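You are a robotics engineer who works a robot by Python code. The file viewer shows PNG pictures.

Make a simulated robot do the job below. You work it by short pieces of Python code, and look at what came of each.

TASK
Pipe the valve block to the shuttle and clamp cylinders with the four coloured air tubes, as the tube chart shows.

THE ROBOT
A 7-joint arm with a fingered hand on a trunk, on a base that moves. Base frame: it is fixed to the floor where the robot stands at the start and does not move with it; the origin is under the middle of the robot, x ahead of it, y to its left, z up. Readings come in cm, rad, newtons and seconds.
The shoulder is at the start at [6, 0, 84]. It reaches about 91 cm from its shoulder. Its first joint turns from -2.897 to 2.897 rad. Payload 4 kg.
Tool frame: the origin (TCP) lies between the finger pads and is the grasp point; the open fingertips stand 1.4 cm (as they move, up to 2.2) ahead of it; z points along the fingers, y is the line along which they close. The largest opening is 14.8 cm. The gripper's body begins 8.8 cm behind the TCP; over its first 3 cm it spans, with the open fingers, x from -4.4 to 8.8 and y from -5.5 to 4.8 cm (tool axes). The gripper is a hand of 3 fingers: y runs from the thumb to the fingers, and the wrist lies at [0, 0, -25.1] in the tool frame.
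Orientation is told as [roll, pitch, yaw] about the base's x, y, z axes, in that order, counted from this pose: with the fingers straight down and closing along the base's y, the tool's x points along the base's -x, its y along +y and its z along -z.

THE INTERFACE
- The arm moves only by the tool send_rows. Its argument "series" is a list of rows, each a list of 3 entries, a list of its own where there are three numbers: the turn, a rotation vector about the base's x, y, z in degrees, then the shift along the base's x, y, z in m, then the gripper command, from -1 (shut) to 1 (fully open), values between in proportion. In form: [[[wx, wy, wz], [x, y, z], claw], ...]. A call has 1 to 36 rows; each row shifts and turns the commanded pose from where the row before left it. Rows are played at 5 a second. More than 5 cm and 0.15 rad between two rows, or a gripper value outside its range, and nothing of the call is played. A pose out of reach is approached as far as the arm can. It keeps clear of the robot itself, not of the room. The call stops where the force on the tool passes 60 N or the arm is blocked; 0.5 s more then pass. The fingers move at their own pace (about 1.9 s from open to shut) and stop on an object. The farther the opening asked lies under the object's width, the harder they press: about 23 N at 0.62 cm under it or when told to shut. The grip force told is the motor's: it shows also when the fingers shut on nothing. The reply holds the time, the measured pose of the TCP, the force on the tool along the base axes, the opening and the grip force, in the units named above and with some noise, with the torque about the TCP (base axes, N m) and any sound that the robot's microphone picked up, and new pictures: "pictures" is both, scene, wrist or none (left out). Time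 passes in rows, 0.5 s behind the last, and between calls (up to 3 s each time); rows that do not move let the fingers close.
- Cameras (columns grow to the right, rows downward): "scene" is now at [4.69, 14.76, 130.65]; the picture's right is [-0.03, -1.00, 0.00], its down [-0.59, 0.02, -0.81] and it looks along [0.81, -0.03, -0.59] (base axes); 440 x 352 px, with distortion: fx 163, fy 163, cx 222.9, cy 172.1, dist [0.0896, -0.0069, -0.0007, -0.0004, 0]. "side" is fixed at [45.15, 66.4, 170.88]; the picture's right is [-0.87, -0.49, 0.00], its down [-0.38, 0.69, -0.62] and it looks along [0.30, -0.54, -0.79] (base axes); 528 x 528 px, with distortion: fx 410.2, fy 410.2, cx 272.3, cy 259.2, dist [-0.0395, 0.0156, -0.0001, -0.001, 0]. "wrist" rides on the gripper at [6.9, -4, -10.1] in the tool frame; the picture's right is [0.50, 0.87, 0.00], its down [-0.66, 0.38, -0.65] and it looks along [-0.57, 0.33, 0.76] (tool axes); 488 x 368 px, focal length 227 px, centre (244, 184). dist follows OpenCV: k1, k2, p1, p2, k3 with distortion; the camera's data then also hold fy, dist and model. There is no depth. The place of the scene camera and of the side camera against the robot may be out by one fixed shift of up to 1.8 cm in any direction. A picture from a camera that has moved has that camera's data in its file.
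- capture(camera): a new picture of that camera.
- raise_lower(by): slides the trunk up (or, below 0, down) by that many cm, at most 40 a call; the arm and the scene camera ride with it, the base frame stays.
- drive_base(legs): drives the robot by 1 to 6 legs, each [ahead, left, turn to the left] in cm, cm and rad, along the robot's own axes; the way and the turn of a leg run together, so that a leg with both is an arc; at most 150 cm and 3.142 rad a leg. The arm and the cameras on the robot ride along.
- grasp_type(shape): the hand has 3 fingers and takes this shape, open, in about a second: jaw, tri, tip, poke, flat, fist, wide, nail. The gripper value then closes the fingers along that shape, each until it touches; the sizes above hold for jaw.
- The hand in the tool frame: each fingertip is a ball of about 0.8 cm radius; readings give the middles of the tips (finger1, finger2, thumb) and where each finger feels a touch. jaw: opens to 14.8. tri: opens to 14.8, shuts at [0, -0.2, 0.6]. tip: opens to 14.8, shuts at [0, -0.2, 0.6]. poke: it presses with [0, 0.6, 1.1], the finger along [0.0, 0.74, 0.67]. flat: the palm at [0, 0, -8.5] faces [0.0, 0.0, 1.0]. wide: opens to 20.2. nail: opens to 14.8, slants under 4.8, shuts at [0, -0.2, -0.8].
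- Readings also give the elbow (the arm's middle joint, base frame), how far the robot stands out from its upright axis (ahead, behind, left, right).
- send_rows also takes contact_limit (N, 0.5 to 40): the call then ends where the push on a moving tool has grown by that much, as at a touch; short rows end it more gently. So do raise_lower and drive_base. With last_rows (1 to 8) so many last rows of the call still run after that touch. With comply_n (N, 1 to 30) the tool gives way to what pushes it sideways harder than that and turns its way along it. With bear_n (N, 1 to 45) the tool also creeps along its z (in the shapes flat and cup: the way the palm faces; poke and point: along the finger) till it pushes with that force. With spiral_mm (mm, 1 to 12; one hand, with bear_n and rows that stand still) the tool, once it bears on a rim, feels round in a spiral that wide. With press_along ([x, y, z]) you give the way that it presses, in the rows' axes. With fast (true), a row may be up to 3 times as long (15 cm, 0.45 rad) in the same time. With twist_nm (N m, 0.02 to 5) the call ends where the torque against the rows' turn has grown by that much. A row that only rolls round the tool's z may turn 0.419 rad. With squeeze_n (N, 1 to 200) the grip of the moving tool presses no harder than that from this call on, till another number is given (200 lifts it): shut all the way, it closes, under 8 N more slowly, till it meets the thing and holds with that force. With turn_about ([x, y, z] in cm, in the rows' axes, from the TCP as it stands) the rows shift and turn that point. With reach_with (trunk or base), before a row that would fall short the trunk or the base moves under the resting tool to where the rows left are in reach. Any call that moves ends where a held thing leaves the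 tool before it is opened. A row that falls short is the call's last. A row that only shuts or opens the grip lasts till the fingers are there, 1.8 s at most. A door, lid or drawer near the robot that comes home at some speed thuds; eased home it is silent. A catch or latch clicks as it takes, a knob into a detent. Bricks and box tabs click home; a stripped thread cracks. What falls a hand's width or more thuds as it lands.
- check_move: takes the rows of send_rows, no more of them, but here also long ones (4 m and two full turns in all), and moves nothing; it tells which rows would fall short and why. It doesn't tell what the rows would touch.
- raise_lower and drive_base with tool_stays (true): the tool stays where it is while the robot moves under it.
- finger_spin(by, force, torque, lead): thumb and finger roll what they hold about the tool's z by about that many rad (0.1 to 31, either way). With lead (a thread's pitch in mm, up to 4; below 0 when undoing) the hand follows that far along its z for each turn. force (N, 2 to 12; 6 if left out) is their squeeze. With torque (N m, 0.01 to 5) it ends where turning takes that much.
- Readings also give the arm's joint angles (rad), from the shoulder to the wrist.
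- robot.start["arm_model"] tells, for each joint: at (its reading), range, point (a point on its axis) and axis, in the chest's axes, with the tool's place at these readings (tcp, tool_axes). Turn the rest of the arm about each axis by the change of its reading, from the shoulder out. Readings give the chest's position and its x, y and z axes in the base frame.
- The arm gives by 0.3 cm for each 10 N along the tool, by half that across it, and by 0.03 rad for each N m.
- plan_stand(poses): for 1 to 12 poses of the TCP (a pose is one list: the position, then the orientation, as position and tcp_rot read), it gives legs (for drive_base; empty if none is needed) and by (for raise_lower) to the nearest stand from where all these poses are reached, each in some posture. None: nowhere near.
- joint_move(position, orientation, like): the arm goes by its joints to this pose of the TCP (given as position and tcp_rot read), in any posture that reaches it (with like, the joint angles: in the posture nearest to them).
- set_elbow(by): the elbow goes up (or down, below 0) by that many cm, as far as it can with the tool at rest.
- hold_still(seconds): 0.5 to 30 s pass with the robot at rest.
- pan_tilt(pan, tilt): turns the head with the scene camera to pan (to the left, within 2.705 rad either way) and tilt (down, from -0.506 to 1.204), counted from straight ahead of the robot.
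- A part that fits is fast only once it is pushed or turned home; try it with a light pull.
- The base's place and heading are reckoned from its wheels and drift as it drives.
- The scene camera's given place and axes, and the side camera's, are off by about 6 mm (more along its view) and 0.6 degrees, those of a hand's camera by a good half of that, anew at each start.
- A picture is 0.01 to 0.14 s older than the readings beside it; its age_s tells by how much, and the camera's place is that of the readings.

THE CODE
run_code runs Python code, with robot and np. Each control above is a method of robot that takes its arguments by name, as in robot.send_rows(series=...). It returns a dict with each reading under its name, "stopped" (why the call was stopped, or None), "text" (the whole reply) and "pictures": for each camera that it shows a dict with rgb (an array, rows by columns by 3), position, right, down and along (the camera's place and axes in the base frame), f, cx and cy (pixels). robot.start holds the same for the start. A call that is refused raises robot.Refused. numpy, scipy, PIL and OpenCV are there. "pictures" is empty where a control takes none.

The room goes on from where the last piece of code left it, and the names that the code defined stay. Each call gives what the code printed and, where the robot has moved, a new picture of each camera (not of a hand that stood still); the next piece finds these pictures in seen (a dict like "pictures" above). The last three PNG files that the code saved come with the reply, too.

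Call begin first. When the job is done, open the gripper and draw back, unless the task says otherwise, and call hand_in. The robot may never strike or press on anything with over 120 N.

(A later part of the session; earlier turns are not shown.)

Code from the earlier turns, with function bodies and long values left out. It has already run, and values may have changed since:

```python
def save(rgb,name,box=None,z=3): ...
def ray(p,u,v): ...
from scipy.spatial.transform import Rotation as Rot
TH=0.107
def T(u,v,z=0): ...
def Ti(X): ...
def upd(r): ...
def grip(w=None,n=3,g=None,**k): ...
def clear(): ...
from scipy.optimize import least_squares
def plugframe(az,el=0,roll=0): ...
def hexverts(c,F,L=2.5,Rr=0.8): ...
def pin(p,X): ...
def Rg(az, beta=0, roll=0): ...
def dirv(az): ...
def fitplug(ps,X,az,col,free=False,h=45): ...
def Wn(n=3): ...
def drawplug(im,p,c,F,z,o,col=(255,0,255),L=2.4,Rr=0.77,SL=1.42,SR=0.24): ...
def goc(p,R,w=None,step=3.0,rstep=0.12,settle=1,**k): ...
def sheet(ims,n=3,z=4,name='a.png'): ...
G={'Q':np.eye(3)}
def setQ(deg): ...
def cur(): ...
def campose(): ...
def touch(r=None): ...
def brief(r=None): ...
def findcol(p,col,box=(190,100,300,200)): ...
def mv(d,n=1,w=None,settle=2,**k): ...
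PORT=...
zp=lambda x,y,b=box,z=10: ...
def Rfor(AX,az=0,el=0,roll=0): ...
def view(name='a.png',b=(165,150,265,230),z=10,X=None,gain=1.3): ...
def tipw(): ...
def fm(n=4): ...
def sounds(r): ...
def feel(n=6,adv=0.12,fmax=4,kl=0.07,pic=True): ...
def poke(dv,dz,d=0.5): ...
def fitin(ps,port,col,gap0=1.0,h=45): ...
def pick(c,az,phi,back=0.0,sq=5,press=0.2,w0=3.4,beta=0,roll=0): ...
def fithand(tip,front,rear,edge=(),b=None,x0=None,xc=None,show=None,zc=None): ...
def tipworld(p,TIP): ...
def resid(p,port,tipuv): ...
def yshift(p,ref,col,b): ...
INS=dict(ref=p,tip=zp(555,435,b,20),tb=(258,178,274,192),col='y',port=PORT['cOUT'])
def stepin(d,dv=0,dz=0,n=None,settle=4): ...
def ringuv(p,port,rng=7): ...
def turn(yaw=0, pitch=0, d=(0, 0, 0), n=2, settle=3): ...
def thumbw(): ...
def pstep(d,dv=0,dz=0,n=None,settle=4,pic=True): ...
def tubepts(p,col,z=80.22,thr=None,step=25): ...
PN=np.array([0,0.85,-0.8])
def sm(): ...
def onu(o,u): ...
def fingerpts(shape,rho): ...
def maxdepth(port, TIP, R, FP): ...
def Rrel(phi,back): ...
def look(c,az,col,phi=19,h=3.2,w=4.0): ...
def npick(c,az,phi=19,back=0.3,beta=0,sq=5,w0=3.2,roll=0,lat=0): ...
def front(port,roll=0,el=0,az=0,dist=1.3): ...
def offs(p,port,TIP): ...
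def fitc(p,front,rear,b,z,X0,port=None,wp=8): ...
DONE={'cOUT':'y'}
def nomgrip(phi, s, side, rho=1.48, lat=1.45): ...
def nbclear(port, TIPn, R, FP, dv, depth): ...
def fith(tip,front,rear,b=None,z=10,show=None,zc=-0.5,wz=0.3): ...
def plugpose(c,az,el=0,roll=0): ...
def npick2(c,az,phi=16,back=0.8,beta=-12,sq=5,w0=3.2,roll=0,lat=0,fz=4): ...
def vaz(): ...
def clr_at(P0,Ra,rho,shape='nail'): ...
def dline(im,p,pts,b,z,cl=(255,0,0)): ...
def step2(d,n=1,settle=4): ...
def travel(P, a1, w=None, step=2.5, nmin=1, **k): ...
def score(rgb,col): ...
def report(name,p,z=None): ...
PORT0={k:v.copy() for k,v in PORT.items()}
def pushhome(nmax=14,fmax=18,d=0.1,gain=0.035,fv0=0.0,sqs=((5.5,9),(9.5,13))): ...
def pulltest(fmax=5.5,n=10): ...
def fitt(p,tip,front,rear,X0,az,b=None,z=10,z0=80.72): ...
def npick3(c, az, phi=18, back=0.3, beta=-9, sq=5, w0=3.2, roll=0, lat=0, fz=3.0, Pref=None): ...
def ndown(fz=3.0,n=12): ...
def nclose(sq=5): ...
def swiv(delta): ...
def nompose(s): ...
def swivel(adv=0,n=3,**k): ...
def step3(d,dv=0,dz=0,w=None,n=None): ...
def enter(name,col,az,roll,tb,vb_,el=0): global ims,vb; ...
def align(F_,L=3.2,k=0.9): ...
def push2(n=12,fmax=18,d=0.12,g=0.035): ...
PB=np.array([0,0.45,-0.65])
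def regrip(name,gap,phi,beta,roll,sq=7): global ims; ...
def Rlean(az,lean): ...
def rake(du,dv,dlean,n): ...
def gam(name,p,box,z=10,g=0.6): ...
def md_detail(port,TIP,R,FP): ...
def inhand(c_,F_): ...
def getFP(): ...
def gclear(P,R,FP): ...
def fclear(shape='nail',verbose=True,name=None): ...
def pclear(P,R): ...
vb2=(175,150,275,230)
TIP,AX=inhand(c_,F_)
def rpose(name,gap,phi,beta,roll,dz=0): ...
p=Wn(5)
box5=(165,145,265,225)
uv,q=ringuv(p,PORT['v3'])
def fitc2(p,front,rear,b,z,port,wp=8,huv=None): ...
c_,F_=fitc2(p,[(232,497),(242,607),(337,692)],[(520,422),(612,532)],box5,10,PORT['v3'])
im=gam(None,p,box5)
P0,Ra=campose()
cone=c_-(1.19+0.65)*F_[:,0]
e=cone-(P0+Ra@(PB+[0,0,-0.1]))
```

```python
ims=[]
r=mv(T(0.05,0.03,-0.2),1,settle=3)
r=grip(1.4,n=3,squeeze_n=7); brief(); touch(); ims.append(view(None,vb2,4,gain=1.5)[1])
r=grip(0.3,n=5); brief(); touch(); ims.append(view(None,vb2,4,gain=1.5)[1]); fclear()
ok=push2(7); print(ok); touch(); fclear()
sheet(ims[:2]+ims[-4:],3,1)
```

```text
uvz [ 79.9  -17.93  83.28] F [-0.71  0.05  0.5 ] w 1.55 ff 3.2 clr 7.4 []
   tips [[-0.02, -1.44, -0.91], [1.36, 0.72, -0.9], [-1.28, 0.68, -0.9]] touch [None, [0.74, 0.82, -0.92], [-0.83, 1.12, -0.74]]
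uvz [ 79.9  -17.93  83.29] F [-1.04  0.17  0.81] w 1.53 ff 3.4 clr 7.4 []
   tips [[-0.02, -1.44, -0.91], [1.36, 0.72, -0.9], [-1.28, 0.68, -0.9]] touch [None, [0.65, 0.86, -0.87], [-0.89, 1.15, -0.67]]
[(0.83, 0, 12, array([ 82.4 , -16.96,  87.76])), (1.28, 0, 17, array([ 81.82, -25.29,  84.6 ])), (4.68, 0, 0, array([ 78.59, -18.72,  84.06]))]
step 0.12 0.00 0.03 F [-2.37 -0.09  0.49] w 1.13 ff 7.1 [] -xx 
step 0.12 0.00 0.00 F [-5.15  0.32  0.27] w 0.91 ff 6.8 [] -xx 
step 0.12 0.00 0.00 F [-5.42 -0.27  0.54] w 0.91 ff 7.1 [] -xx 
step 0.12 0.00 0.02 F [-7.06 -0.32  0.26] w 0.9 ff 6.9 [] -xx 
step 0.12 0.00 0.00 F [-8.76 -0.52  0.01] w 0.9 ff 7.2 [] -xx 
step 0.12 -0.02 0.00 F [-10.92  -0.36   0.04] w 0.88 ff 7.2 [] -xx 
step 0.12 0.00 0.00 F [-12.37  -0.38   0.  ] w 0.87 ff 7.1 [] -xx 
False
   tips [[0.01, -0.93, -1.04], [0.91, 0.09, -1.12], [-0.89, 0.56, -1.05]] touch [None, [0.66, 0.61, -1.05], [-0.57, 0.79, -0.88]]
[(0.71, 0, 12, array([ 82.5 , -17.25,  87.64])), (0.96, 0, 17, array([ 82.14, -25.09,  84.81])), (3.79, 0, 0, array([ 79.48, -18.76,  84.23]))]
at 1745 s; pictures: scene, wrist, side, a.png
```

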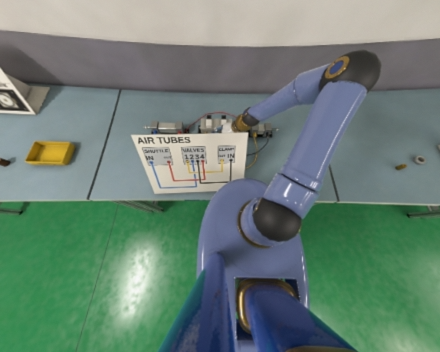

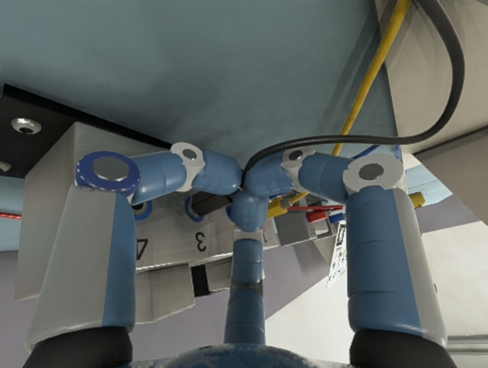

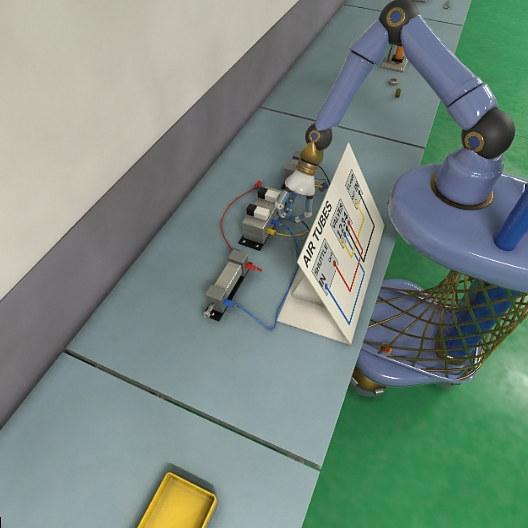

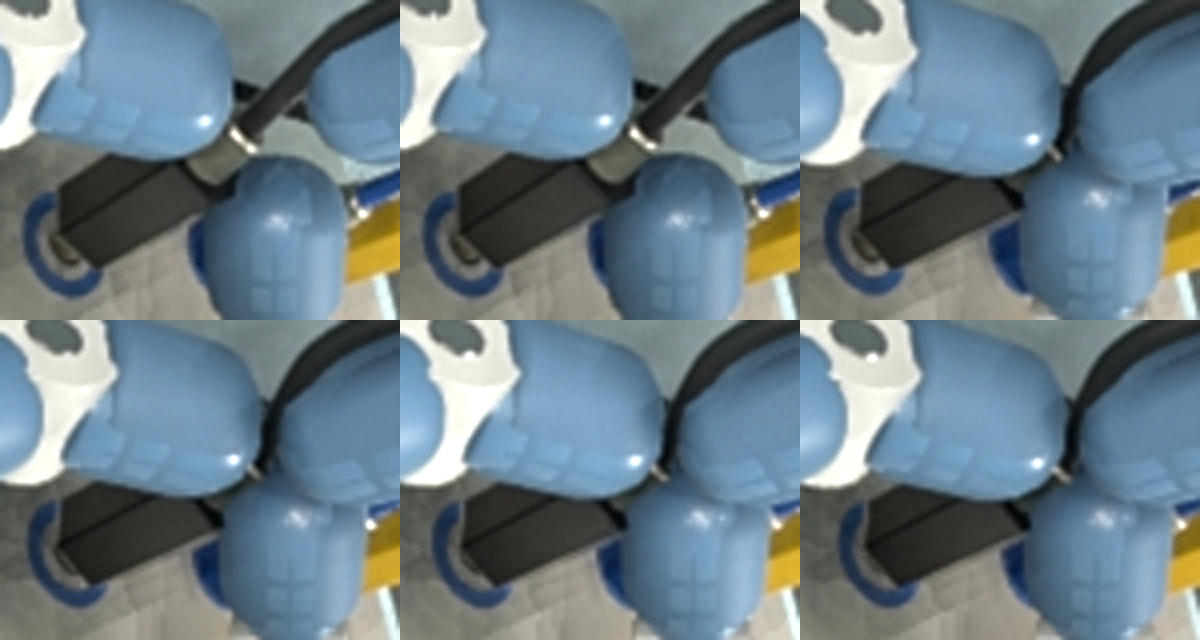

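```python
ims=[]
ok=push2(6,fmax=19); print(ok); touch(); fclear()
if ok:
    for i in range(2):
        F=step3(0.1,0,0)
        if F[0]<-14.5: break
    fclear()
sheet(ims,3,1)
```

```text
step 0.12 0.00 0.00 F [-12.98  -0.11   0.12] w 0.87 ff 7.4 [] -xx 
step 0.12 0.00 0.00 F [-14.55  -0.64   0.2 ] w 0.87 ff 6.8 [] -xx 
step 0.12 -0.02 0.00 F [-10.76  -0.05   0.29] w 0.87 ff 6.6 ['heard: snap'] -xx 
True
   tips [[0.01, -0.93, -1.04], [0.91, 0.09, -1.12], [-0.89, 0.56, -1.05]] touch [None, [0.68, 0.61, -1.0], [-0.57, 0.81, -0.91]]
[(0.37, 0, 12, array([ 82.81, -17.13,  87.52])), (0.65, 0, 17, array([ 82.45, -24.98,  84.7 ])), (3.47, 0, 0, array([ 79.8 , -18.65,  84.1 ]))]
step 0.10 0.00 0.00 F [-11.41  -0.49   0.36] w 0.87 ff 6.9 [] -xx 
step 0.10 0.00 0.00 F [-12.     0.66   0.72] w 0.86 ff 6.6 [] -xx 
[(0.13, 0, 12, array([ 83.08, -17.28,  87.55])), (0.39, 0, 17, array([ 82.71, -25.13,  84.73])), (3.2, 0, 0, array([ 80.07, -18.79,  84.13]))]
at 1750 s; pictures: scene, wrist, side, a.png
```

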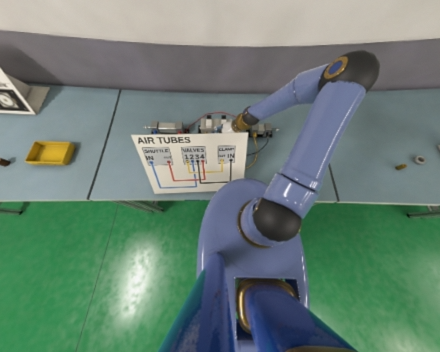

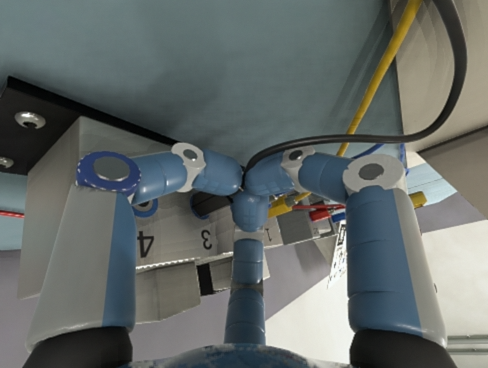

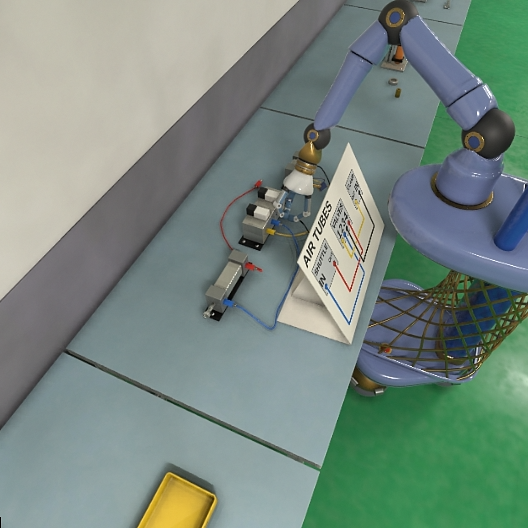

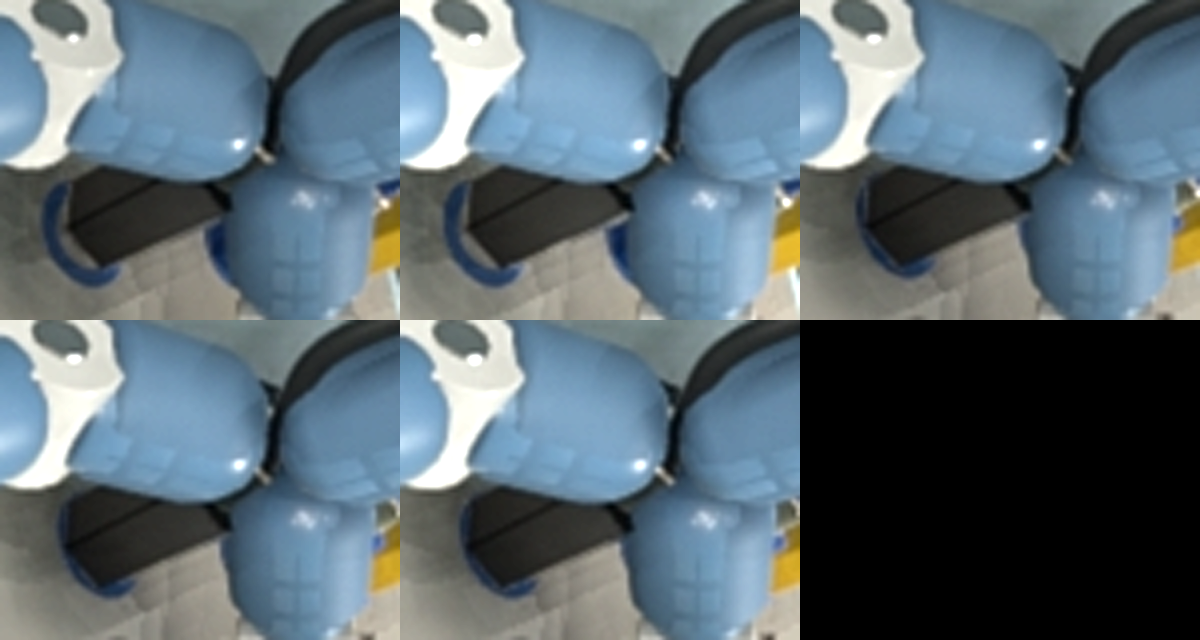

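```python
r=mv(T(-0.85,0,0),4,settle=3); brief()
r=grip(1.5,n=3); r=mv(T(-0.4,0,0),2,w=2.2,settle=3); brief(); touch(); fclear(); print(clear())
p=Wn(4); gam('b.png',p,box5,10); DONE['v3']='k'
pp_,R=cur(); r=mv(-R[:,2]*3,6,contact_limit=3); brief(); print(clear())
r=mv([0,0,2]+T(0.4,0,0),3,contact_limit=3); brief(); print(clear()); fclear()
```

```text
uvz [ 80.54 -18.06  83.36] F [0.83 2.24 3.04] w 0.76 ff 7.2 clr 8.0 []
uvz [ 80.05 -18.06  83.36] F [1.06 0.64 0.87] w 2.24 ff 0.1 clr 7.7 []
   tips [[-0.08, -2.06, -0.76], [1.61, 1.03, -0.76], [-1.74, 0.9, -0.74]] touch [None, None, None]
[(0.68, 0, 11, array([ 82.51, -16.71,  87.54])), (1.17, 0, 17, array([ 81.94, -25.5 ,  84.53])), (5.29, 0, 0, array([ 77.98, -18.63,  84.08]))]
[np.float64(26.5), np.float64(7.7), np.float64(8.4)]
uvz [ 79.61 -19.43  85.84] F [-0.09 -0.11 -0.22] w 2.23 ff 0.1 clr 8.1 []
[np.float64(28.0), np.float64(8.2), np.float64(8.1)]
uvz [ 79.96 -19.53  87.73] F [-0.7   0.05  0.2 ] w 2.23 ff 0.0 clr 8.5 []
[np.float64(28.9), np.float64(9.0), np.float64(8.5)]
[(1.9, 2, 6, array([ 82.17, -18.55,  90.95])), (1.44, 0, 10, array([ 81.77, -24.64,  87.71])), (5.24, 0, 0, array([ 78.23, -20.29,  88.69]))]
at 1758 s; pictures: scene, wrist, side, b.png
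```

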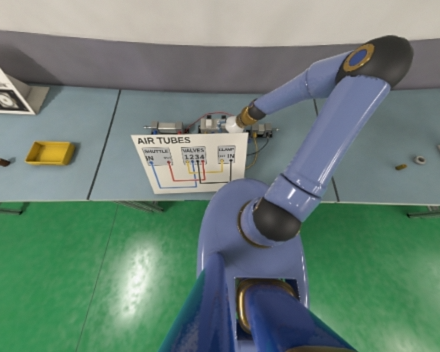

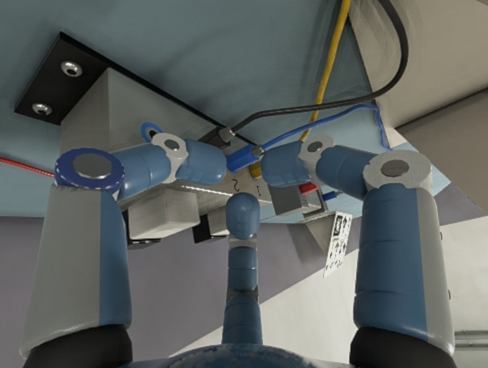

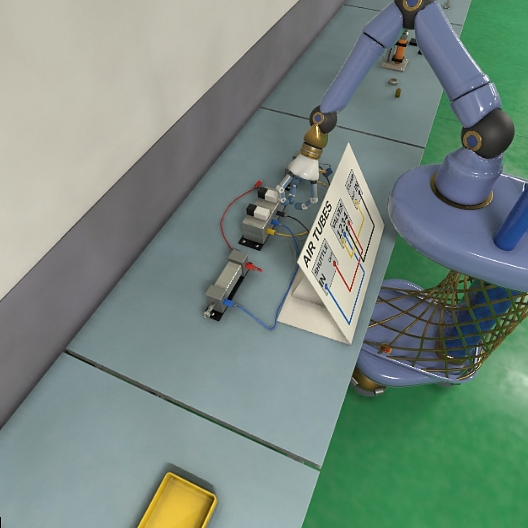

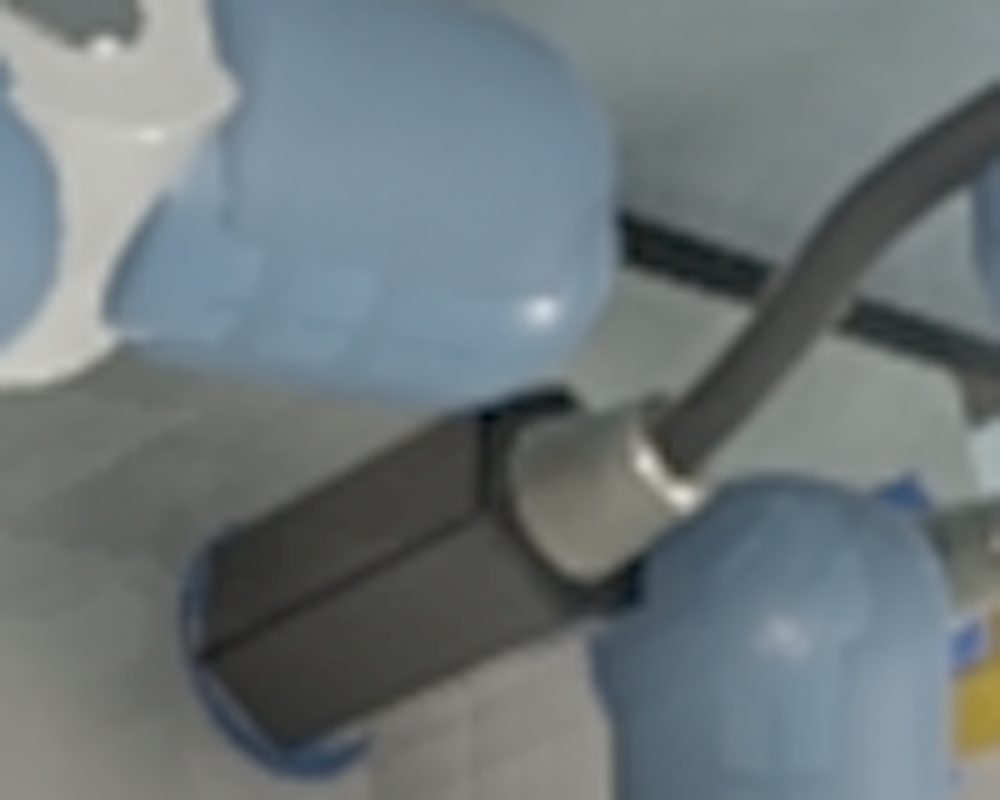

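```python
r=mv([0,0,5]+T(0.8,0,0),5,contact_limit=3); brief(); print(clear())
r=goc(T(86,-24,97),Rg(0),step=1.5,rstep=0.08,settle=2,contact_limit=4); brief(); print(clear())
setQ(0); print(vaz())
r=travel(T(94,-31,96),-100,contact_limit=5)
FPn=fingerpts('nail',1.6); G['cur']='v4'
def axv(yaw,pitch): return np.array([-np.sin(np.radians(yaw))*np.cos(np.radians(pitch)),np.cos(np.radians(yaw))*np.cos(np.radians(pitch)),np.sin(np.radians(pitch))])
TIPs,AXs=TIP,AX
for nm,TIP,AX,PP in(('b0',np.array([-1,3.5,-0.55]),axv(19,0),np.array([0,0.6,-0.5])),('b-8',np.array([-1,3.65,0.1]),axv(19,9),np.array([0,0.65,-0.35]))):
  for roll in(10,15,20,25,30):
    out=[]
    for d,az_ in((0,-4),(8,0),(12,0)):
        T2,A2=swiv(d); R=Rfor(A2,az_,0,roll); md=md_detail(PORT0['v4'],T2,R,FPn)
        out.append((md[0][0],md[1][0],round(float(nbclear(PORT0['v4'],T2,R,FPn,3.84,0.4 if d==0 else 0.8)),2)))
    P,R=plugpose(T(80,-22.2,84.3),-4,0,roll)
    print(nm,roll,out,pclear(P,R)[0],gclear(P,R,FPn)[::4])
```

```text
uvz [ 80.82 -19.61  92.83] F [ 0.29 -0.07  0.07] w 2.23 ff 0.0 clr 9.9 []
[np.float64(30.3), np.float64(12.3), np.float64(9.9)]
uvz [ 85.81 -24.18  97.16] F [-0.06 -0.41  0.64] w 2.23 ff 0.0 clr 17.2 []
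[np.float64(29.7), np.float64(23.2), np.float64(17.2)]
120.02333224033435
uvz [ 93.91 -30.8   96.13] F [-0.27 -0.04  0.08] w 2.23 ff 0.0 clr 23.9 []
   [np.float64(25.3), np.float64(23.9), np.float64(25.2)] [-0.368, 0.906, -0.574, 1.309, 0.506, 1.075, 1.475] chest z 115.43
b0 10 [(1.44, -0.1, -0.19), (1.11, 0.36, -0.09), (0.8, 0.68, -0.08)] [10.0, 10.1] (4.79, 5.8)
b0 15 [(1.51, -0.06, 0.11), (1.18, 0.37, 0.2), (0.89, 0.69, 0.22)] [9.7, 9.8] (4.94, 5.5)
b0 20 [(1.58, -0.04, 0.38), (1.17, 0.37, 0.49), (0.77, 0.69, 0.5)] [9.7, 9.7] (5.07, 5.3)
b0 25 [(1.65, -0.03, 0.64), (1.18, 0.35, 0.76), (0.79, 0.66, 0.77)] [10.1, 10.0] (5.19, 5.2)
b0 30 [(1.68, -0.05, 0.88), (1.21, 0.32, 1.01), (0.85, 0.61, 1.02)] [10.8, 10.7] (5.26, 5.4)
b-8 10 [(2.01, 0.41, 0.1), (1.7, 0.84, 0.18), (1.42, 1.11, 0.21)] [6.3, 6.2] (4.12, 4.2)
b-8 15 [(2.03, 0.44, 0.38), (1.72, 0.88, 0.47), (1.45, 1.15, 0.5)] [5.9, 5.9] (4.24, 3.8)
b-8 20 [(2.05, 0.47, 0.64), (1.75, 0.89, 0.75), (1.49, 1.16, 0.77)] [5.9, 5.9] (4.34, 3.6)
b-8 25 [(2.07, 0.47, 0.89), (1.75, 0.89, 1.0), (1.5, 1.16, 1.03)] [6.7, 6.6] (4.43, 3.5)
b-8 30 [(2.08, 0.47, 1.12), (1.78, 0.88, 1.24), (1.54, 1.14, 1.26)] [7.9, 7.8] (4.5, 3.6)
at 1773 s; pictures: scene, wrist, side
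```

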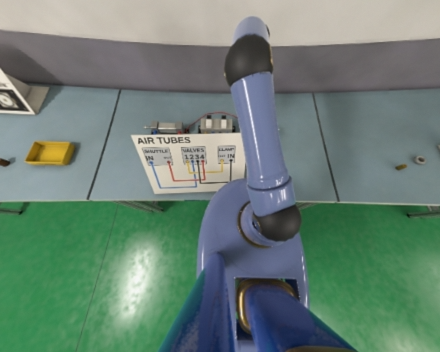

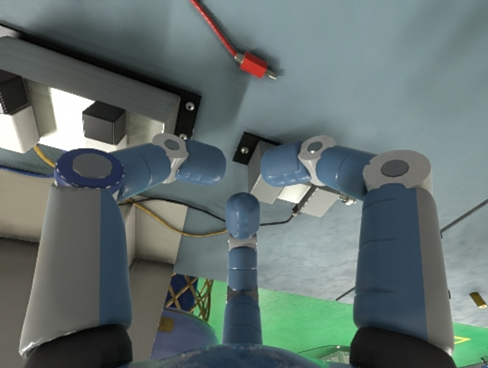

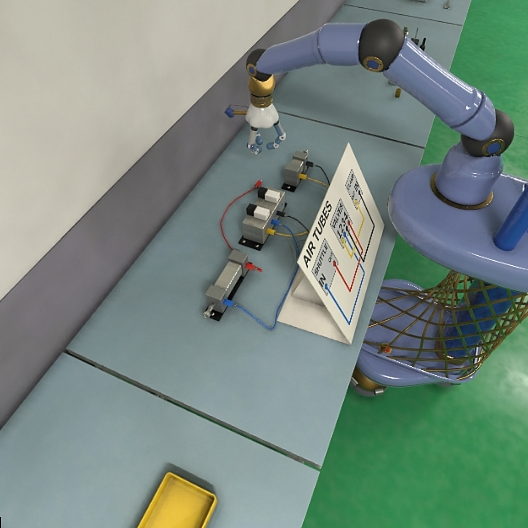

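```python
p=Wn(3); X=findcol(p,'r',(220,40,300,100)); c,az=fitplug([p],X,-105,'r',h=25)
r=goc(c*[1,1,0]+[0,0,85.3]+T(-0.8,-0.2,0),Rg(az),w=3.2,step=1.5,settle=3,contact_limit=4); brief(); print(clear(),r['joint angles']); fclear()
p=Wn(4); c,az=fitplug([p],c,az,'r')
uv=pin(p,c)[0]; box=(int(uv[0])-45,int(uv[1])-35,int(uv[0])+55,int(uv[1])+45); print(box); gam('a.png',p,box,g=0.9);
```

```text
plug [ 96.06 -31.2   80.75] az -95.9 el 0.0 roll 140.7 rms 0.73
uvz [ 95.27 -31.34  85.24] F [-0.07 -0.01  0.13] w 3.03 ff 0.2 clr 17.8 []
[np.float64(20.3), np.float64(17.8), np.float64(26.5)] [-0.297, 1.112, -0.485, 1.239, 0.55, 0.922, 1.384]
[(8.28, 3, 0, array([ 97.28, -33.38,  86.07])), (1.77, 3, 14, array([ 90.39, -34.25,  88.5 ])), (5.19, 0, 12, array([ 95.9 , -26.94,  87.76]))]
plug [ 95.96 -31.06  80.75] az -95.1 el 0.0 roll -0.1 rms 0.30
(197, 87, 297, 167)
at 1778 s; pictures: scene, wrist, side, a.png
```

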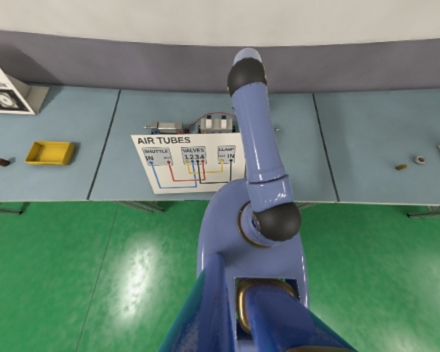

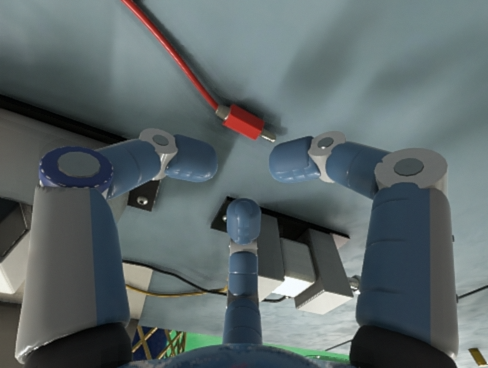

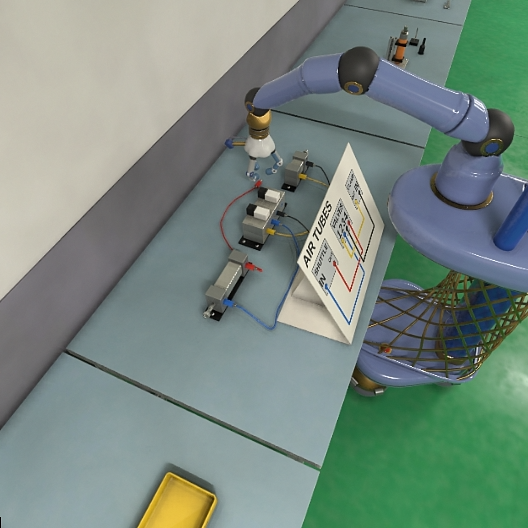

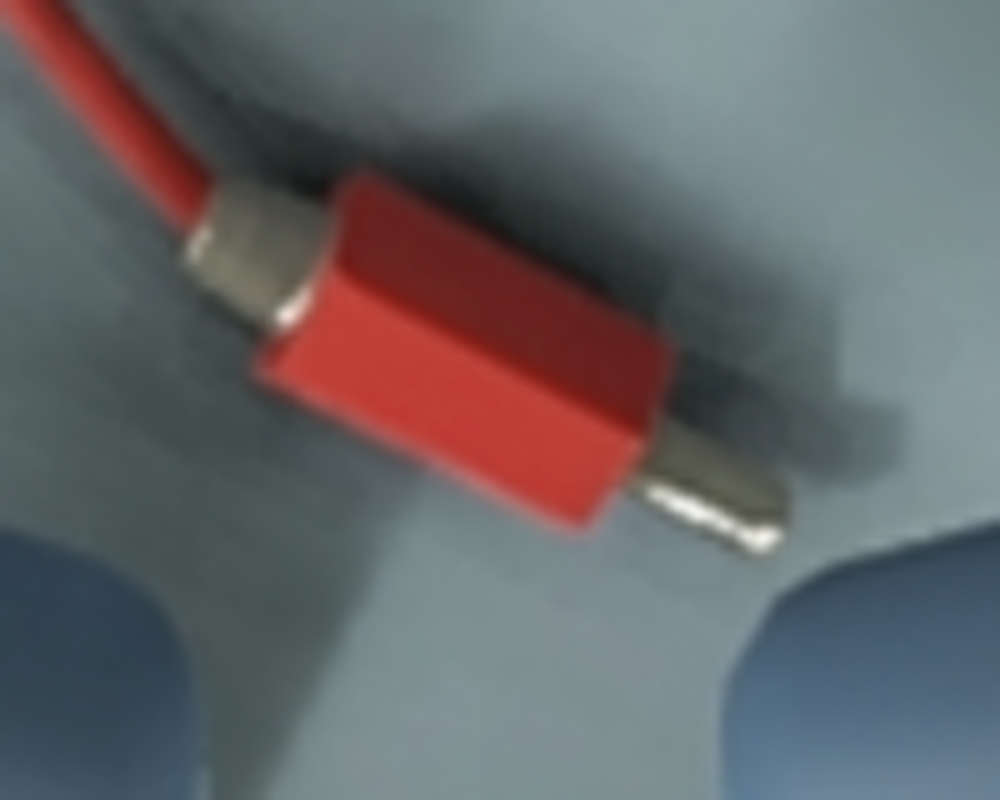

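```python
res_=npick3(c,az,phi=19,back=0.28,beta=-8,roll=0); fclear(); touch()
p=Wn(4); c2,az2=fitplug([p],c,az,'r')
P0,Ra=campose(); pp=c2-0.28*dirv(az2); e=pp-(P0+Ra@PN); e[2]=0; print('e',Ti(e),'along',e@dirv(az2),'lat',e@dirv(az2+90))
box=(210,140,310,220); gam('a.png',p,box,g=0.9);
```

```text
[np.float64(17.0), np.float64(15.0), np.float64(27.4)]
uvz [ 95.83 -29.96  80.67] F [ 0.23 -0.32  0.09] w 3.03 ff 0.1 clr 14.6 []
[np.float64(16.5), np.float64(14.6), np.float64(27.4)]
[(9,), (2.45, 3, 17, array([ 91.62, -34.17,  85.6 ])), (3.54, 0, 17, array([ 94.54, -24.19,  84.22]))]
   tips [[2.0, 1.21, -0.74], [-1.95, 1.23, -0.79], [-0.01, -2.32, -0.83]] touch [None, None, None]
plug [ 95.77 -31.03  80.75] az -95.8 el 0.0 roll 0.1 rms 0.69
e [-0.11 -0.01  0.  ] along 0.01945593382209034 lat -0.10697129937739705
at 1783 s; pictures: scene, wrist, side, a.png
```

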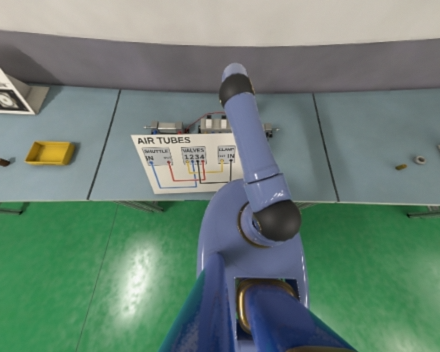

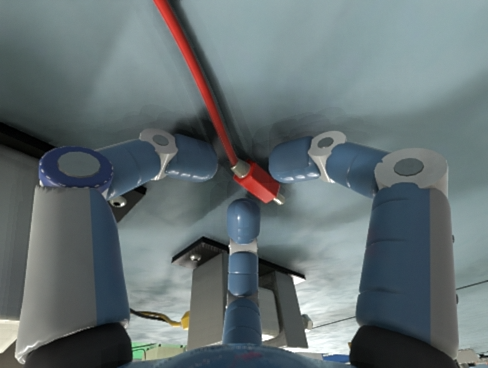

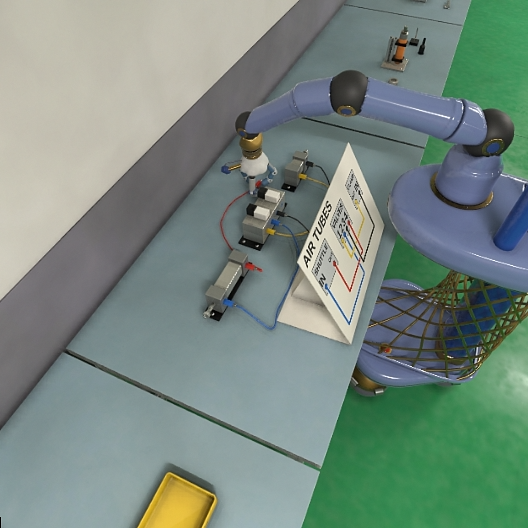

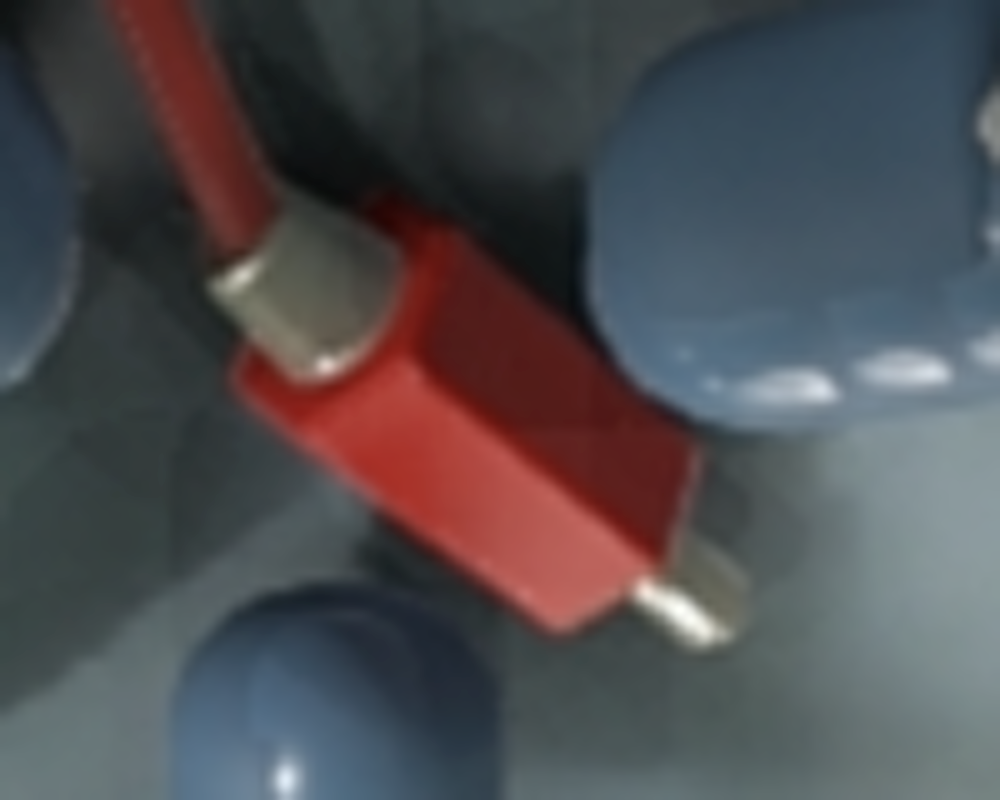

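```python
c3,az3=fitt(p,(715,608),[(558,638),(665,565),(703,455)],[(228,378),(295,430),(412,355),(452,228),(385,190)],c,az,b=box)
pp=(c3+c2)/2-0.28*dirv(az3); e=pp-(P0+Ra@PN); e[2]=0; print('e',Ti(e),'along',e@dirv(az3),'lat',e@dirv(az3+90))
assert np.linalg.norm(e)<0.5
mv(e*0.9,1); ndown(3.5); INS['col']='r'
ims=nclose(); sheet(ims,3,3,'a.png')
p=Wn(4); gam('b.png',p,box,g=0.8);
```

```text
plug [ 95.87 -30.94  80.82] az,el,roll [-95.34   1.48  -0.41] rms 0.36
e [-0.06  0.04  0.  ] along -0.03204331547030877 lat -0.06292724932332963
   z 80.57 [0.1  0.32 0.25] ---
   z 80.48 [-0.16  0.15  0.03] ---
   z 80.31 [-0.07  0.13 -0.06] ---
   z 80.19 [-0.33  0.17  2.61] --x
   z 80.15 [0.67 0.23 4.55] --x
uvz [ 95.85 -29.98  80.12] F [0.29 0.24 3.92] w 1.56 ff 4.8 clr 14.4 []
   tips [[1.23, 0.81, -0.81], [-1.39, 0.72, -0.88], [0.02, -1.48, -0.92]] touch [[0.8, 0.6, -0.45], [-0.82, 0.81, -0.54], [0.05, -1.07, -0.59]]
uvz [ 95.75 -30.06  82.36] F [-0.02 -0.31 -0.36] w 1.36 ff 3.2 clr 15.4 []
   tips [[1.35, 0.64, -0.65], [-1.34, 0.6, -0.78], [-0.01, -1.45, -0.94]] touch [[0.81, 0.61, -0.38], [-0.74, 0.7, -0.34], [-0.04, -0.8, -0.71]]
at 1794 s; pictures: scene, wrist, side, a.png, b.png
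```

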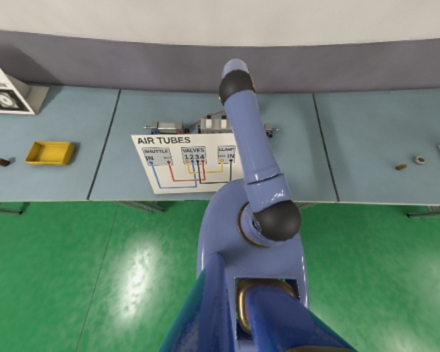

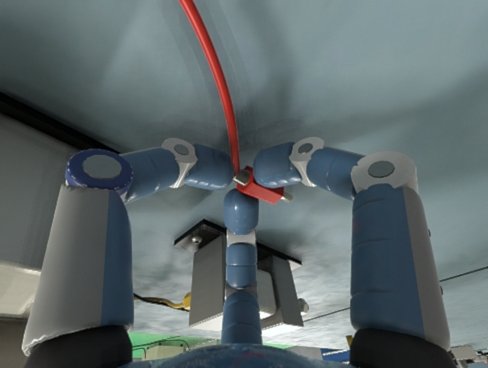

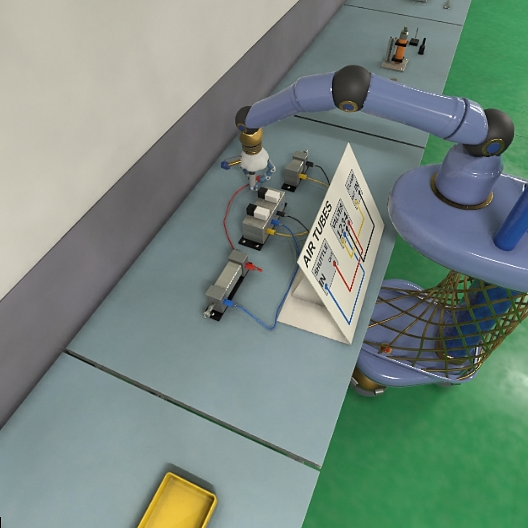

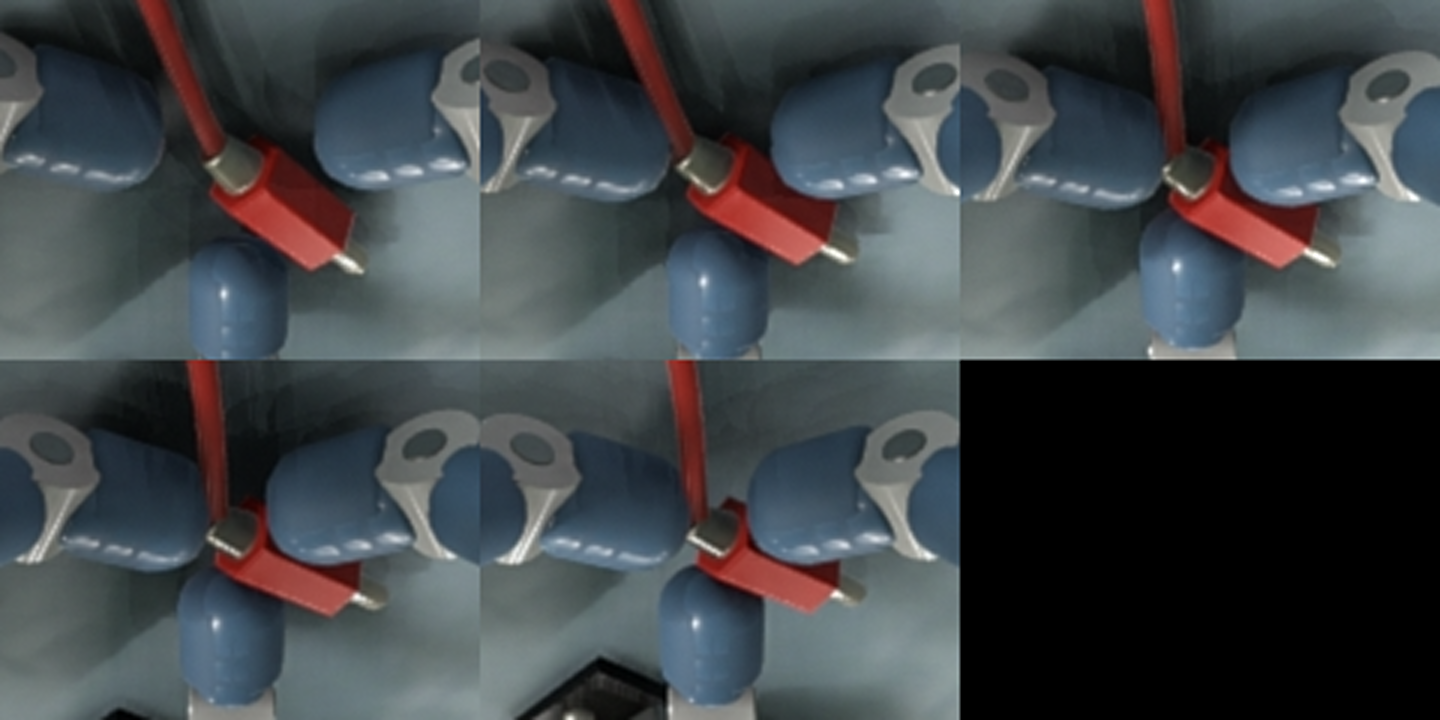

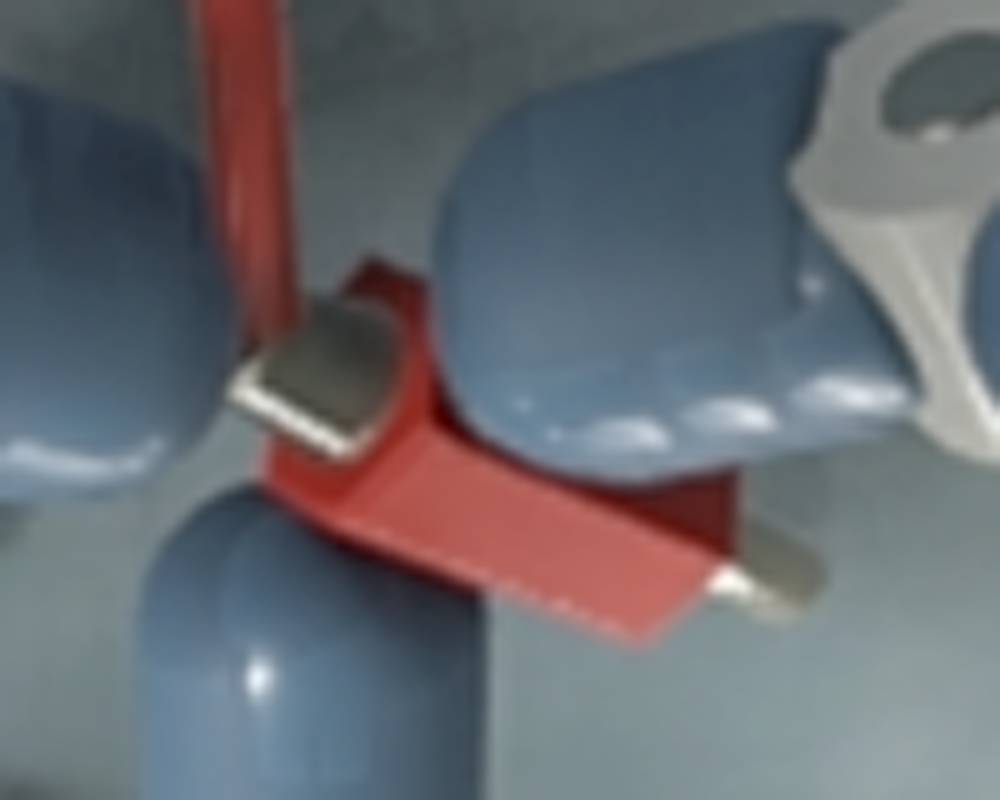

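```python
TIP,AX=fith((790,580),[(645,648),(735,552)],[(258,480),(335,527),(433,422),(372,255)],zc=-0.2,wz=1,show=gam(None,p,box,g=0.8))
FP=getFP(); PP=np.array([0,0.65,-0.2])
for roll in(15,20,25,30):
    print(roll,[(az_,[x[0] for x in md_detail(PORT0['v4'],TIP,Rfor(AX,az_,0,roll),FP)],round(float(nbclear(PORT0['v4'],TIP,Rfor(AX,az_,0,roll),FP,3.84,0.8)),2)) for az_ in(-3,0,3)],pclear(*plugpose(T(80.3,-22.2,84.3),0,0,roll))[0],gclear(*plugpose(T(80.3,-22.2,84.3),0,0,roll),FP)[::4])
r=upd(robot.hold_still(seconds=1.0)); brief(); touch()
```

```text
c [ 0.08  1.07 -0.4 ] yaw(+right) 9.2 pitch(+down) 13.1 roll -5.3 +- [0.05 0.04 0.07 0.46 0.52 0.82] rms 0.42 tip [-0.33  3.61  0.2 ] s [3.31 2.95 5.17] lat [1.19 1.51 0.49]
15 [(-3, [1.44, 1.1], 0.42), (0, [1.6, 1.01], 0.5), (3, [1.75, 0.92], 0.58)] [5.0, 5.0] (3.97, 4.6)
20 [(-3, [1.46, 1.11], 0.68), (0, [1.61, 1.02], 0.77), (3, [1.74, 0.94], 0.86)] [5.3, 5.3] (4.06, 4.3)
25 [(-3, [1.48, 1.11], 0.92), (0, [1.61, 1.02], 1.02), (3, [1.73, 0.93], 1.12)] [6.2, 6.2] (4.14, 4.2)
30 [(-3, [1.5, 1.09], 1.14), (0, [1.62, 1.0], 1.25), (3, [1.73, 0.91], 1.37)] [7.6, 7.6] (4.21, 4.3)
uvz [ 95.75 -30.05  82.35] F [-0.07  0.27 -0.01] w 1.36 ff 3.9 clr 15.4 []
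   tips [[1.35, 0.64, -0.65], [-1.34, 0.6, -0.78], [-0.01, -1.45, -0.94]] touch [[0.8, 0.62, -0.38], [-0.74, 0.68, -0.27], [0.01, -0.85, -0.69]]
at 1795 s; pictures: scene, wrist, side, a.png
```

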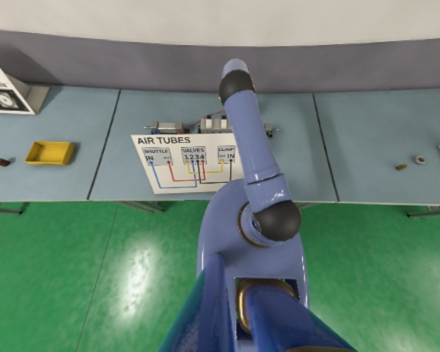

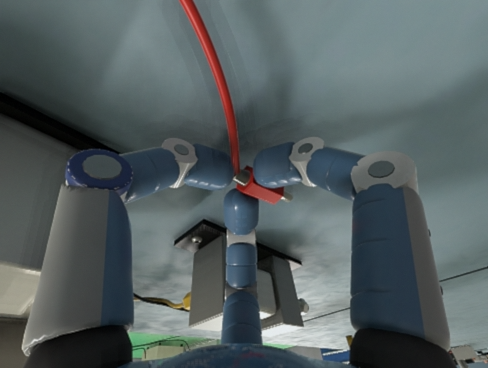

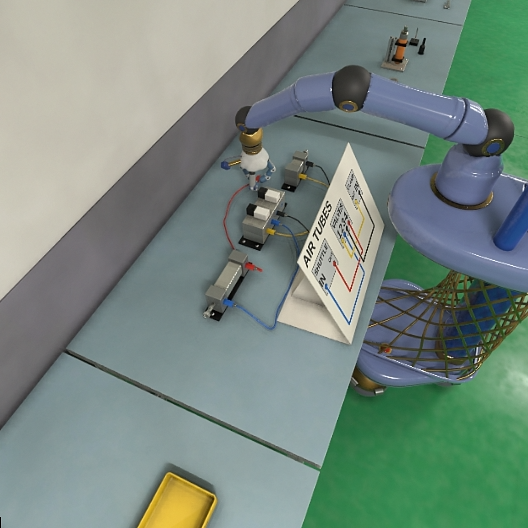

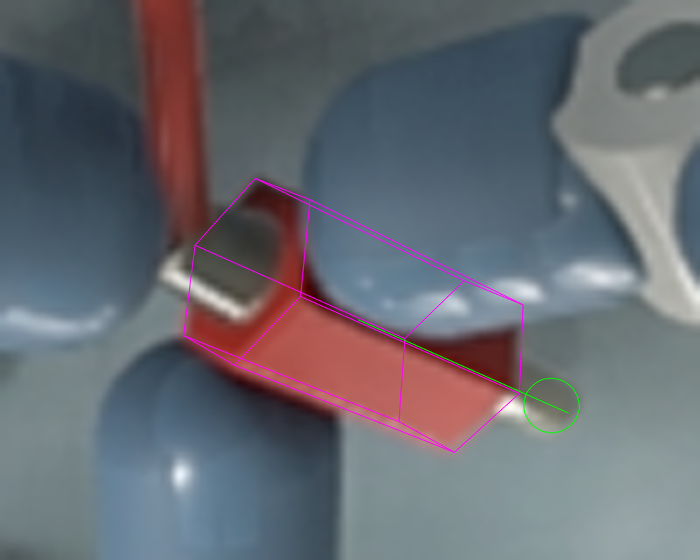

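```python
r=grip(0.3,n=3,squeeze_n=5); brief(); touch(); ims=[sm()]
P0,Ra=campose(); Rz_=Rot.from_euler('z',np.radians(50)).as_matrix()
r=goc(P0+T(0.5,0,1.0),Rz_@Ra,step=1.0,rstep=0.07,settle=3,contact_limit=3); brief(); touch(); fclear(); ims.append(sm())
p=Wn(4); gam('b.png',p,box,g=0.8); sheet(ims,2,4)
```

```text
uvz [ 95.75 -30.05  82.34] F [-0.33  0.39 -0.04] w 1.36 ff 3.8 clr 15.4 []
   tips [[1.35, 0.64, -0.65], [-1.34, 0.6, -0.78], [-0.01, -1.45, -0.94]] touch [[0.73, 0.64, -0.35], [-0.64, 0.68, -0.39], [0.08, -0.8, -0.68]]
uvz [ 96.32 -30.02  83.28] F [-0.27 -0.26 -0.44] w 1.36 ff 3.3 clr 17.1 []
   tips [[1.35, 0.64, -0.65], [-1.34, 0.6, -0.78], [-0.01, -1.45, -0.94]] touch [[0.86, 0.63, -0.43], [-0.71, 0.69, -0.29], [-0.08, -0.75, -0.69]]
[(8.07, 0, 0, array([ 97.73, -29.71,  84.33])), (7.2, 3, 15, array([ 96.57, -35.39,  87.57])), (1.73, 0, 17, array([ 91.14, -27.79,  87.03]))]
at 1799 s; pictures: scene, wrist, side, b.png, a.png
```

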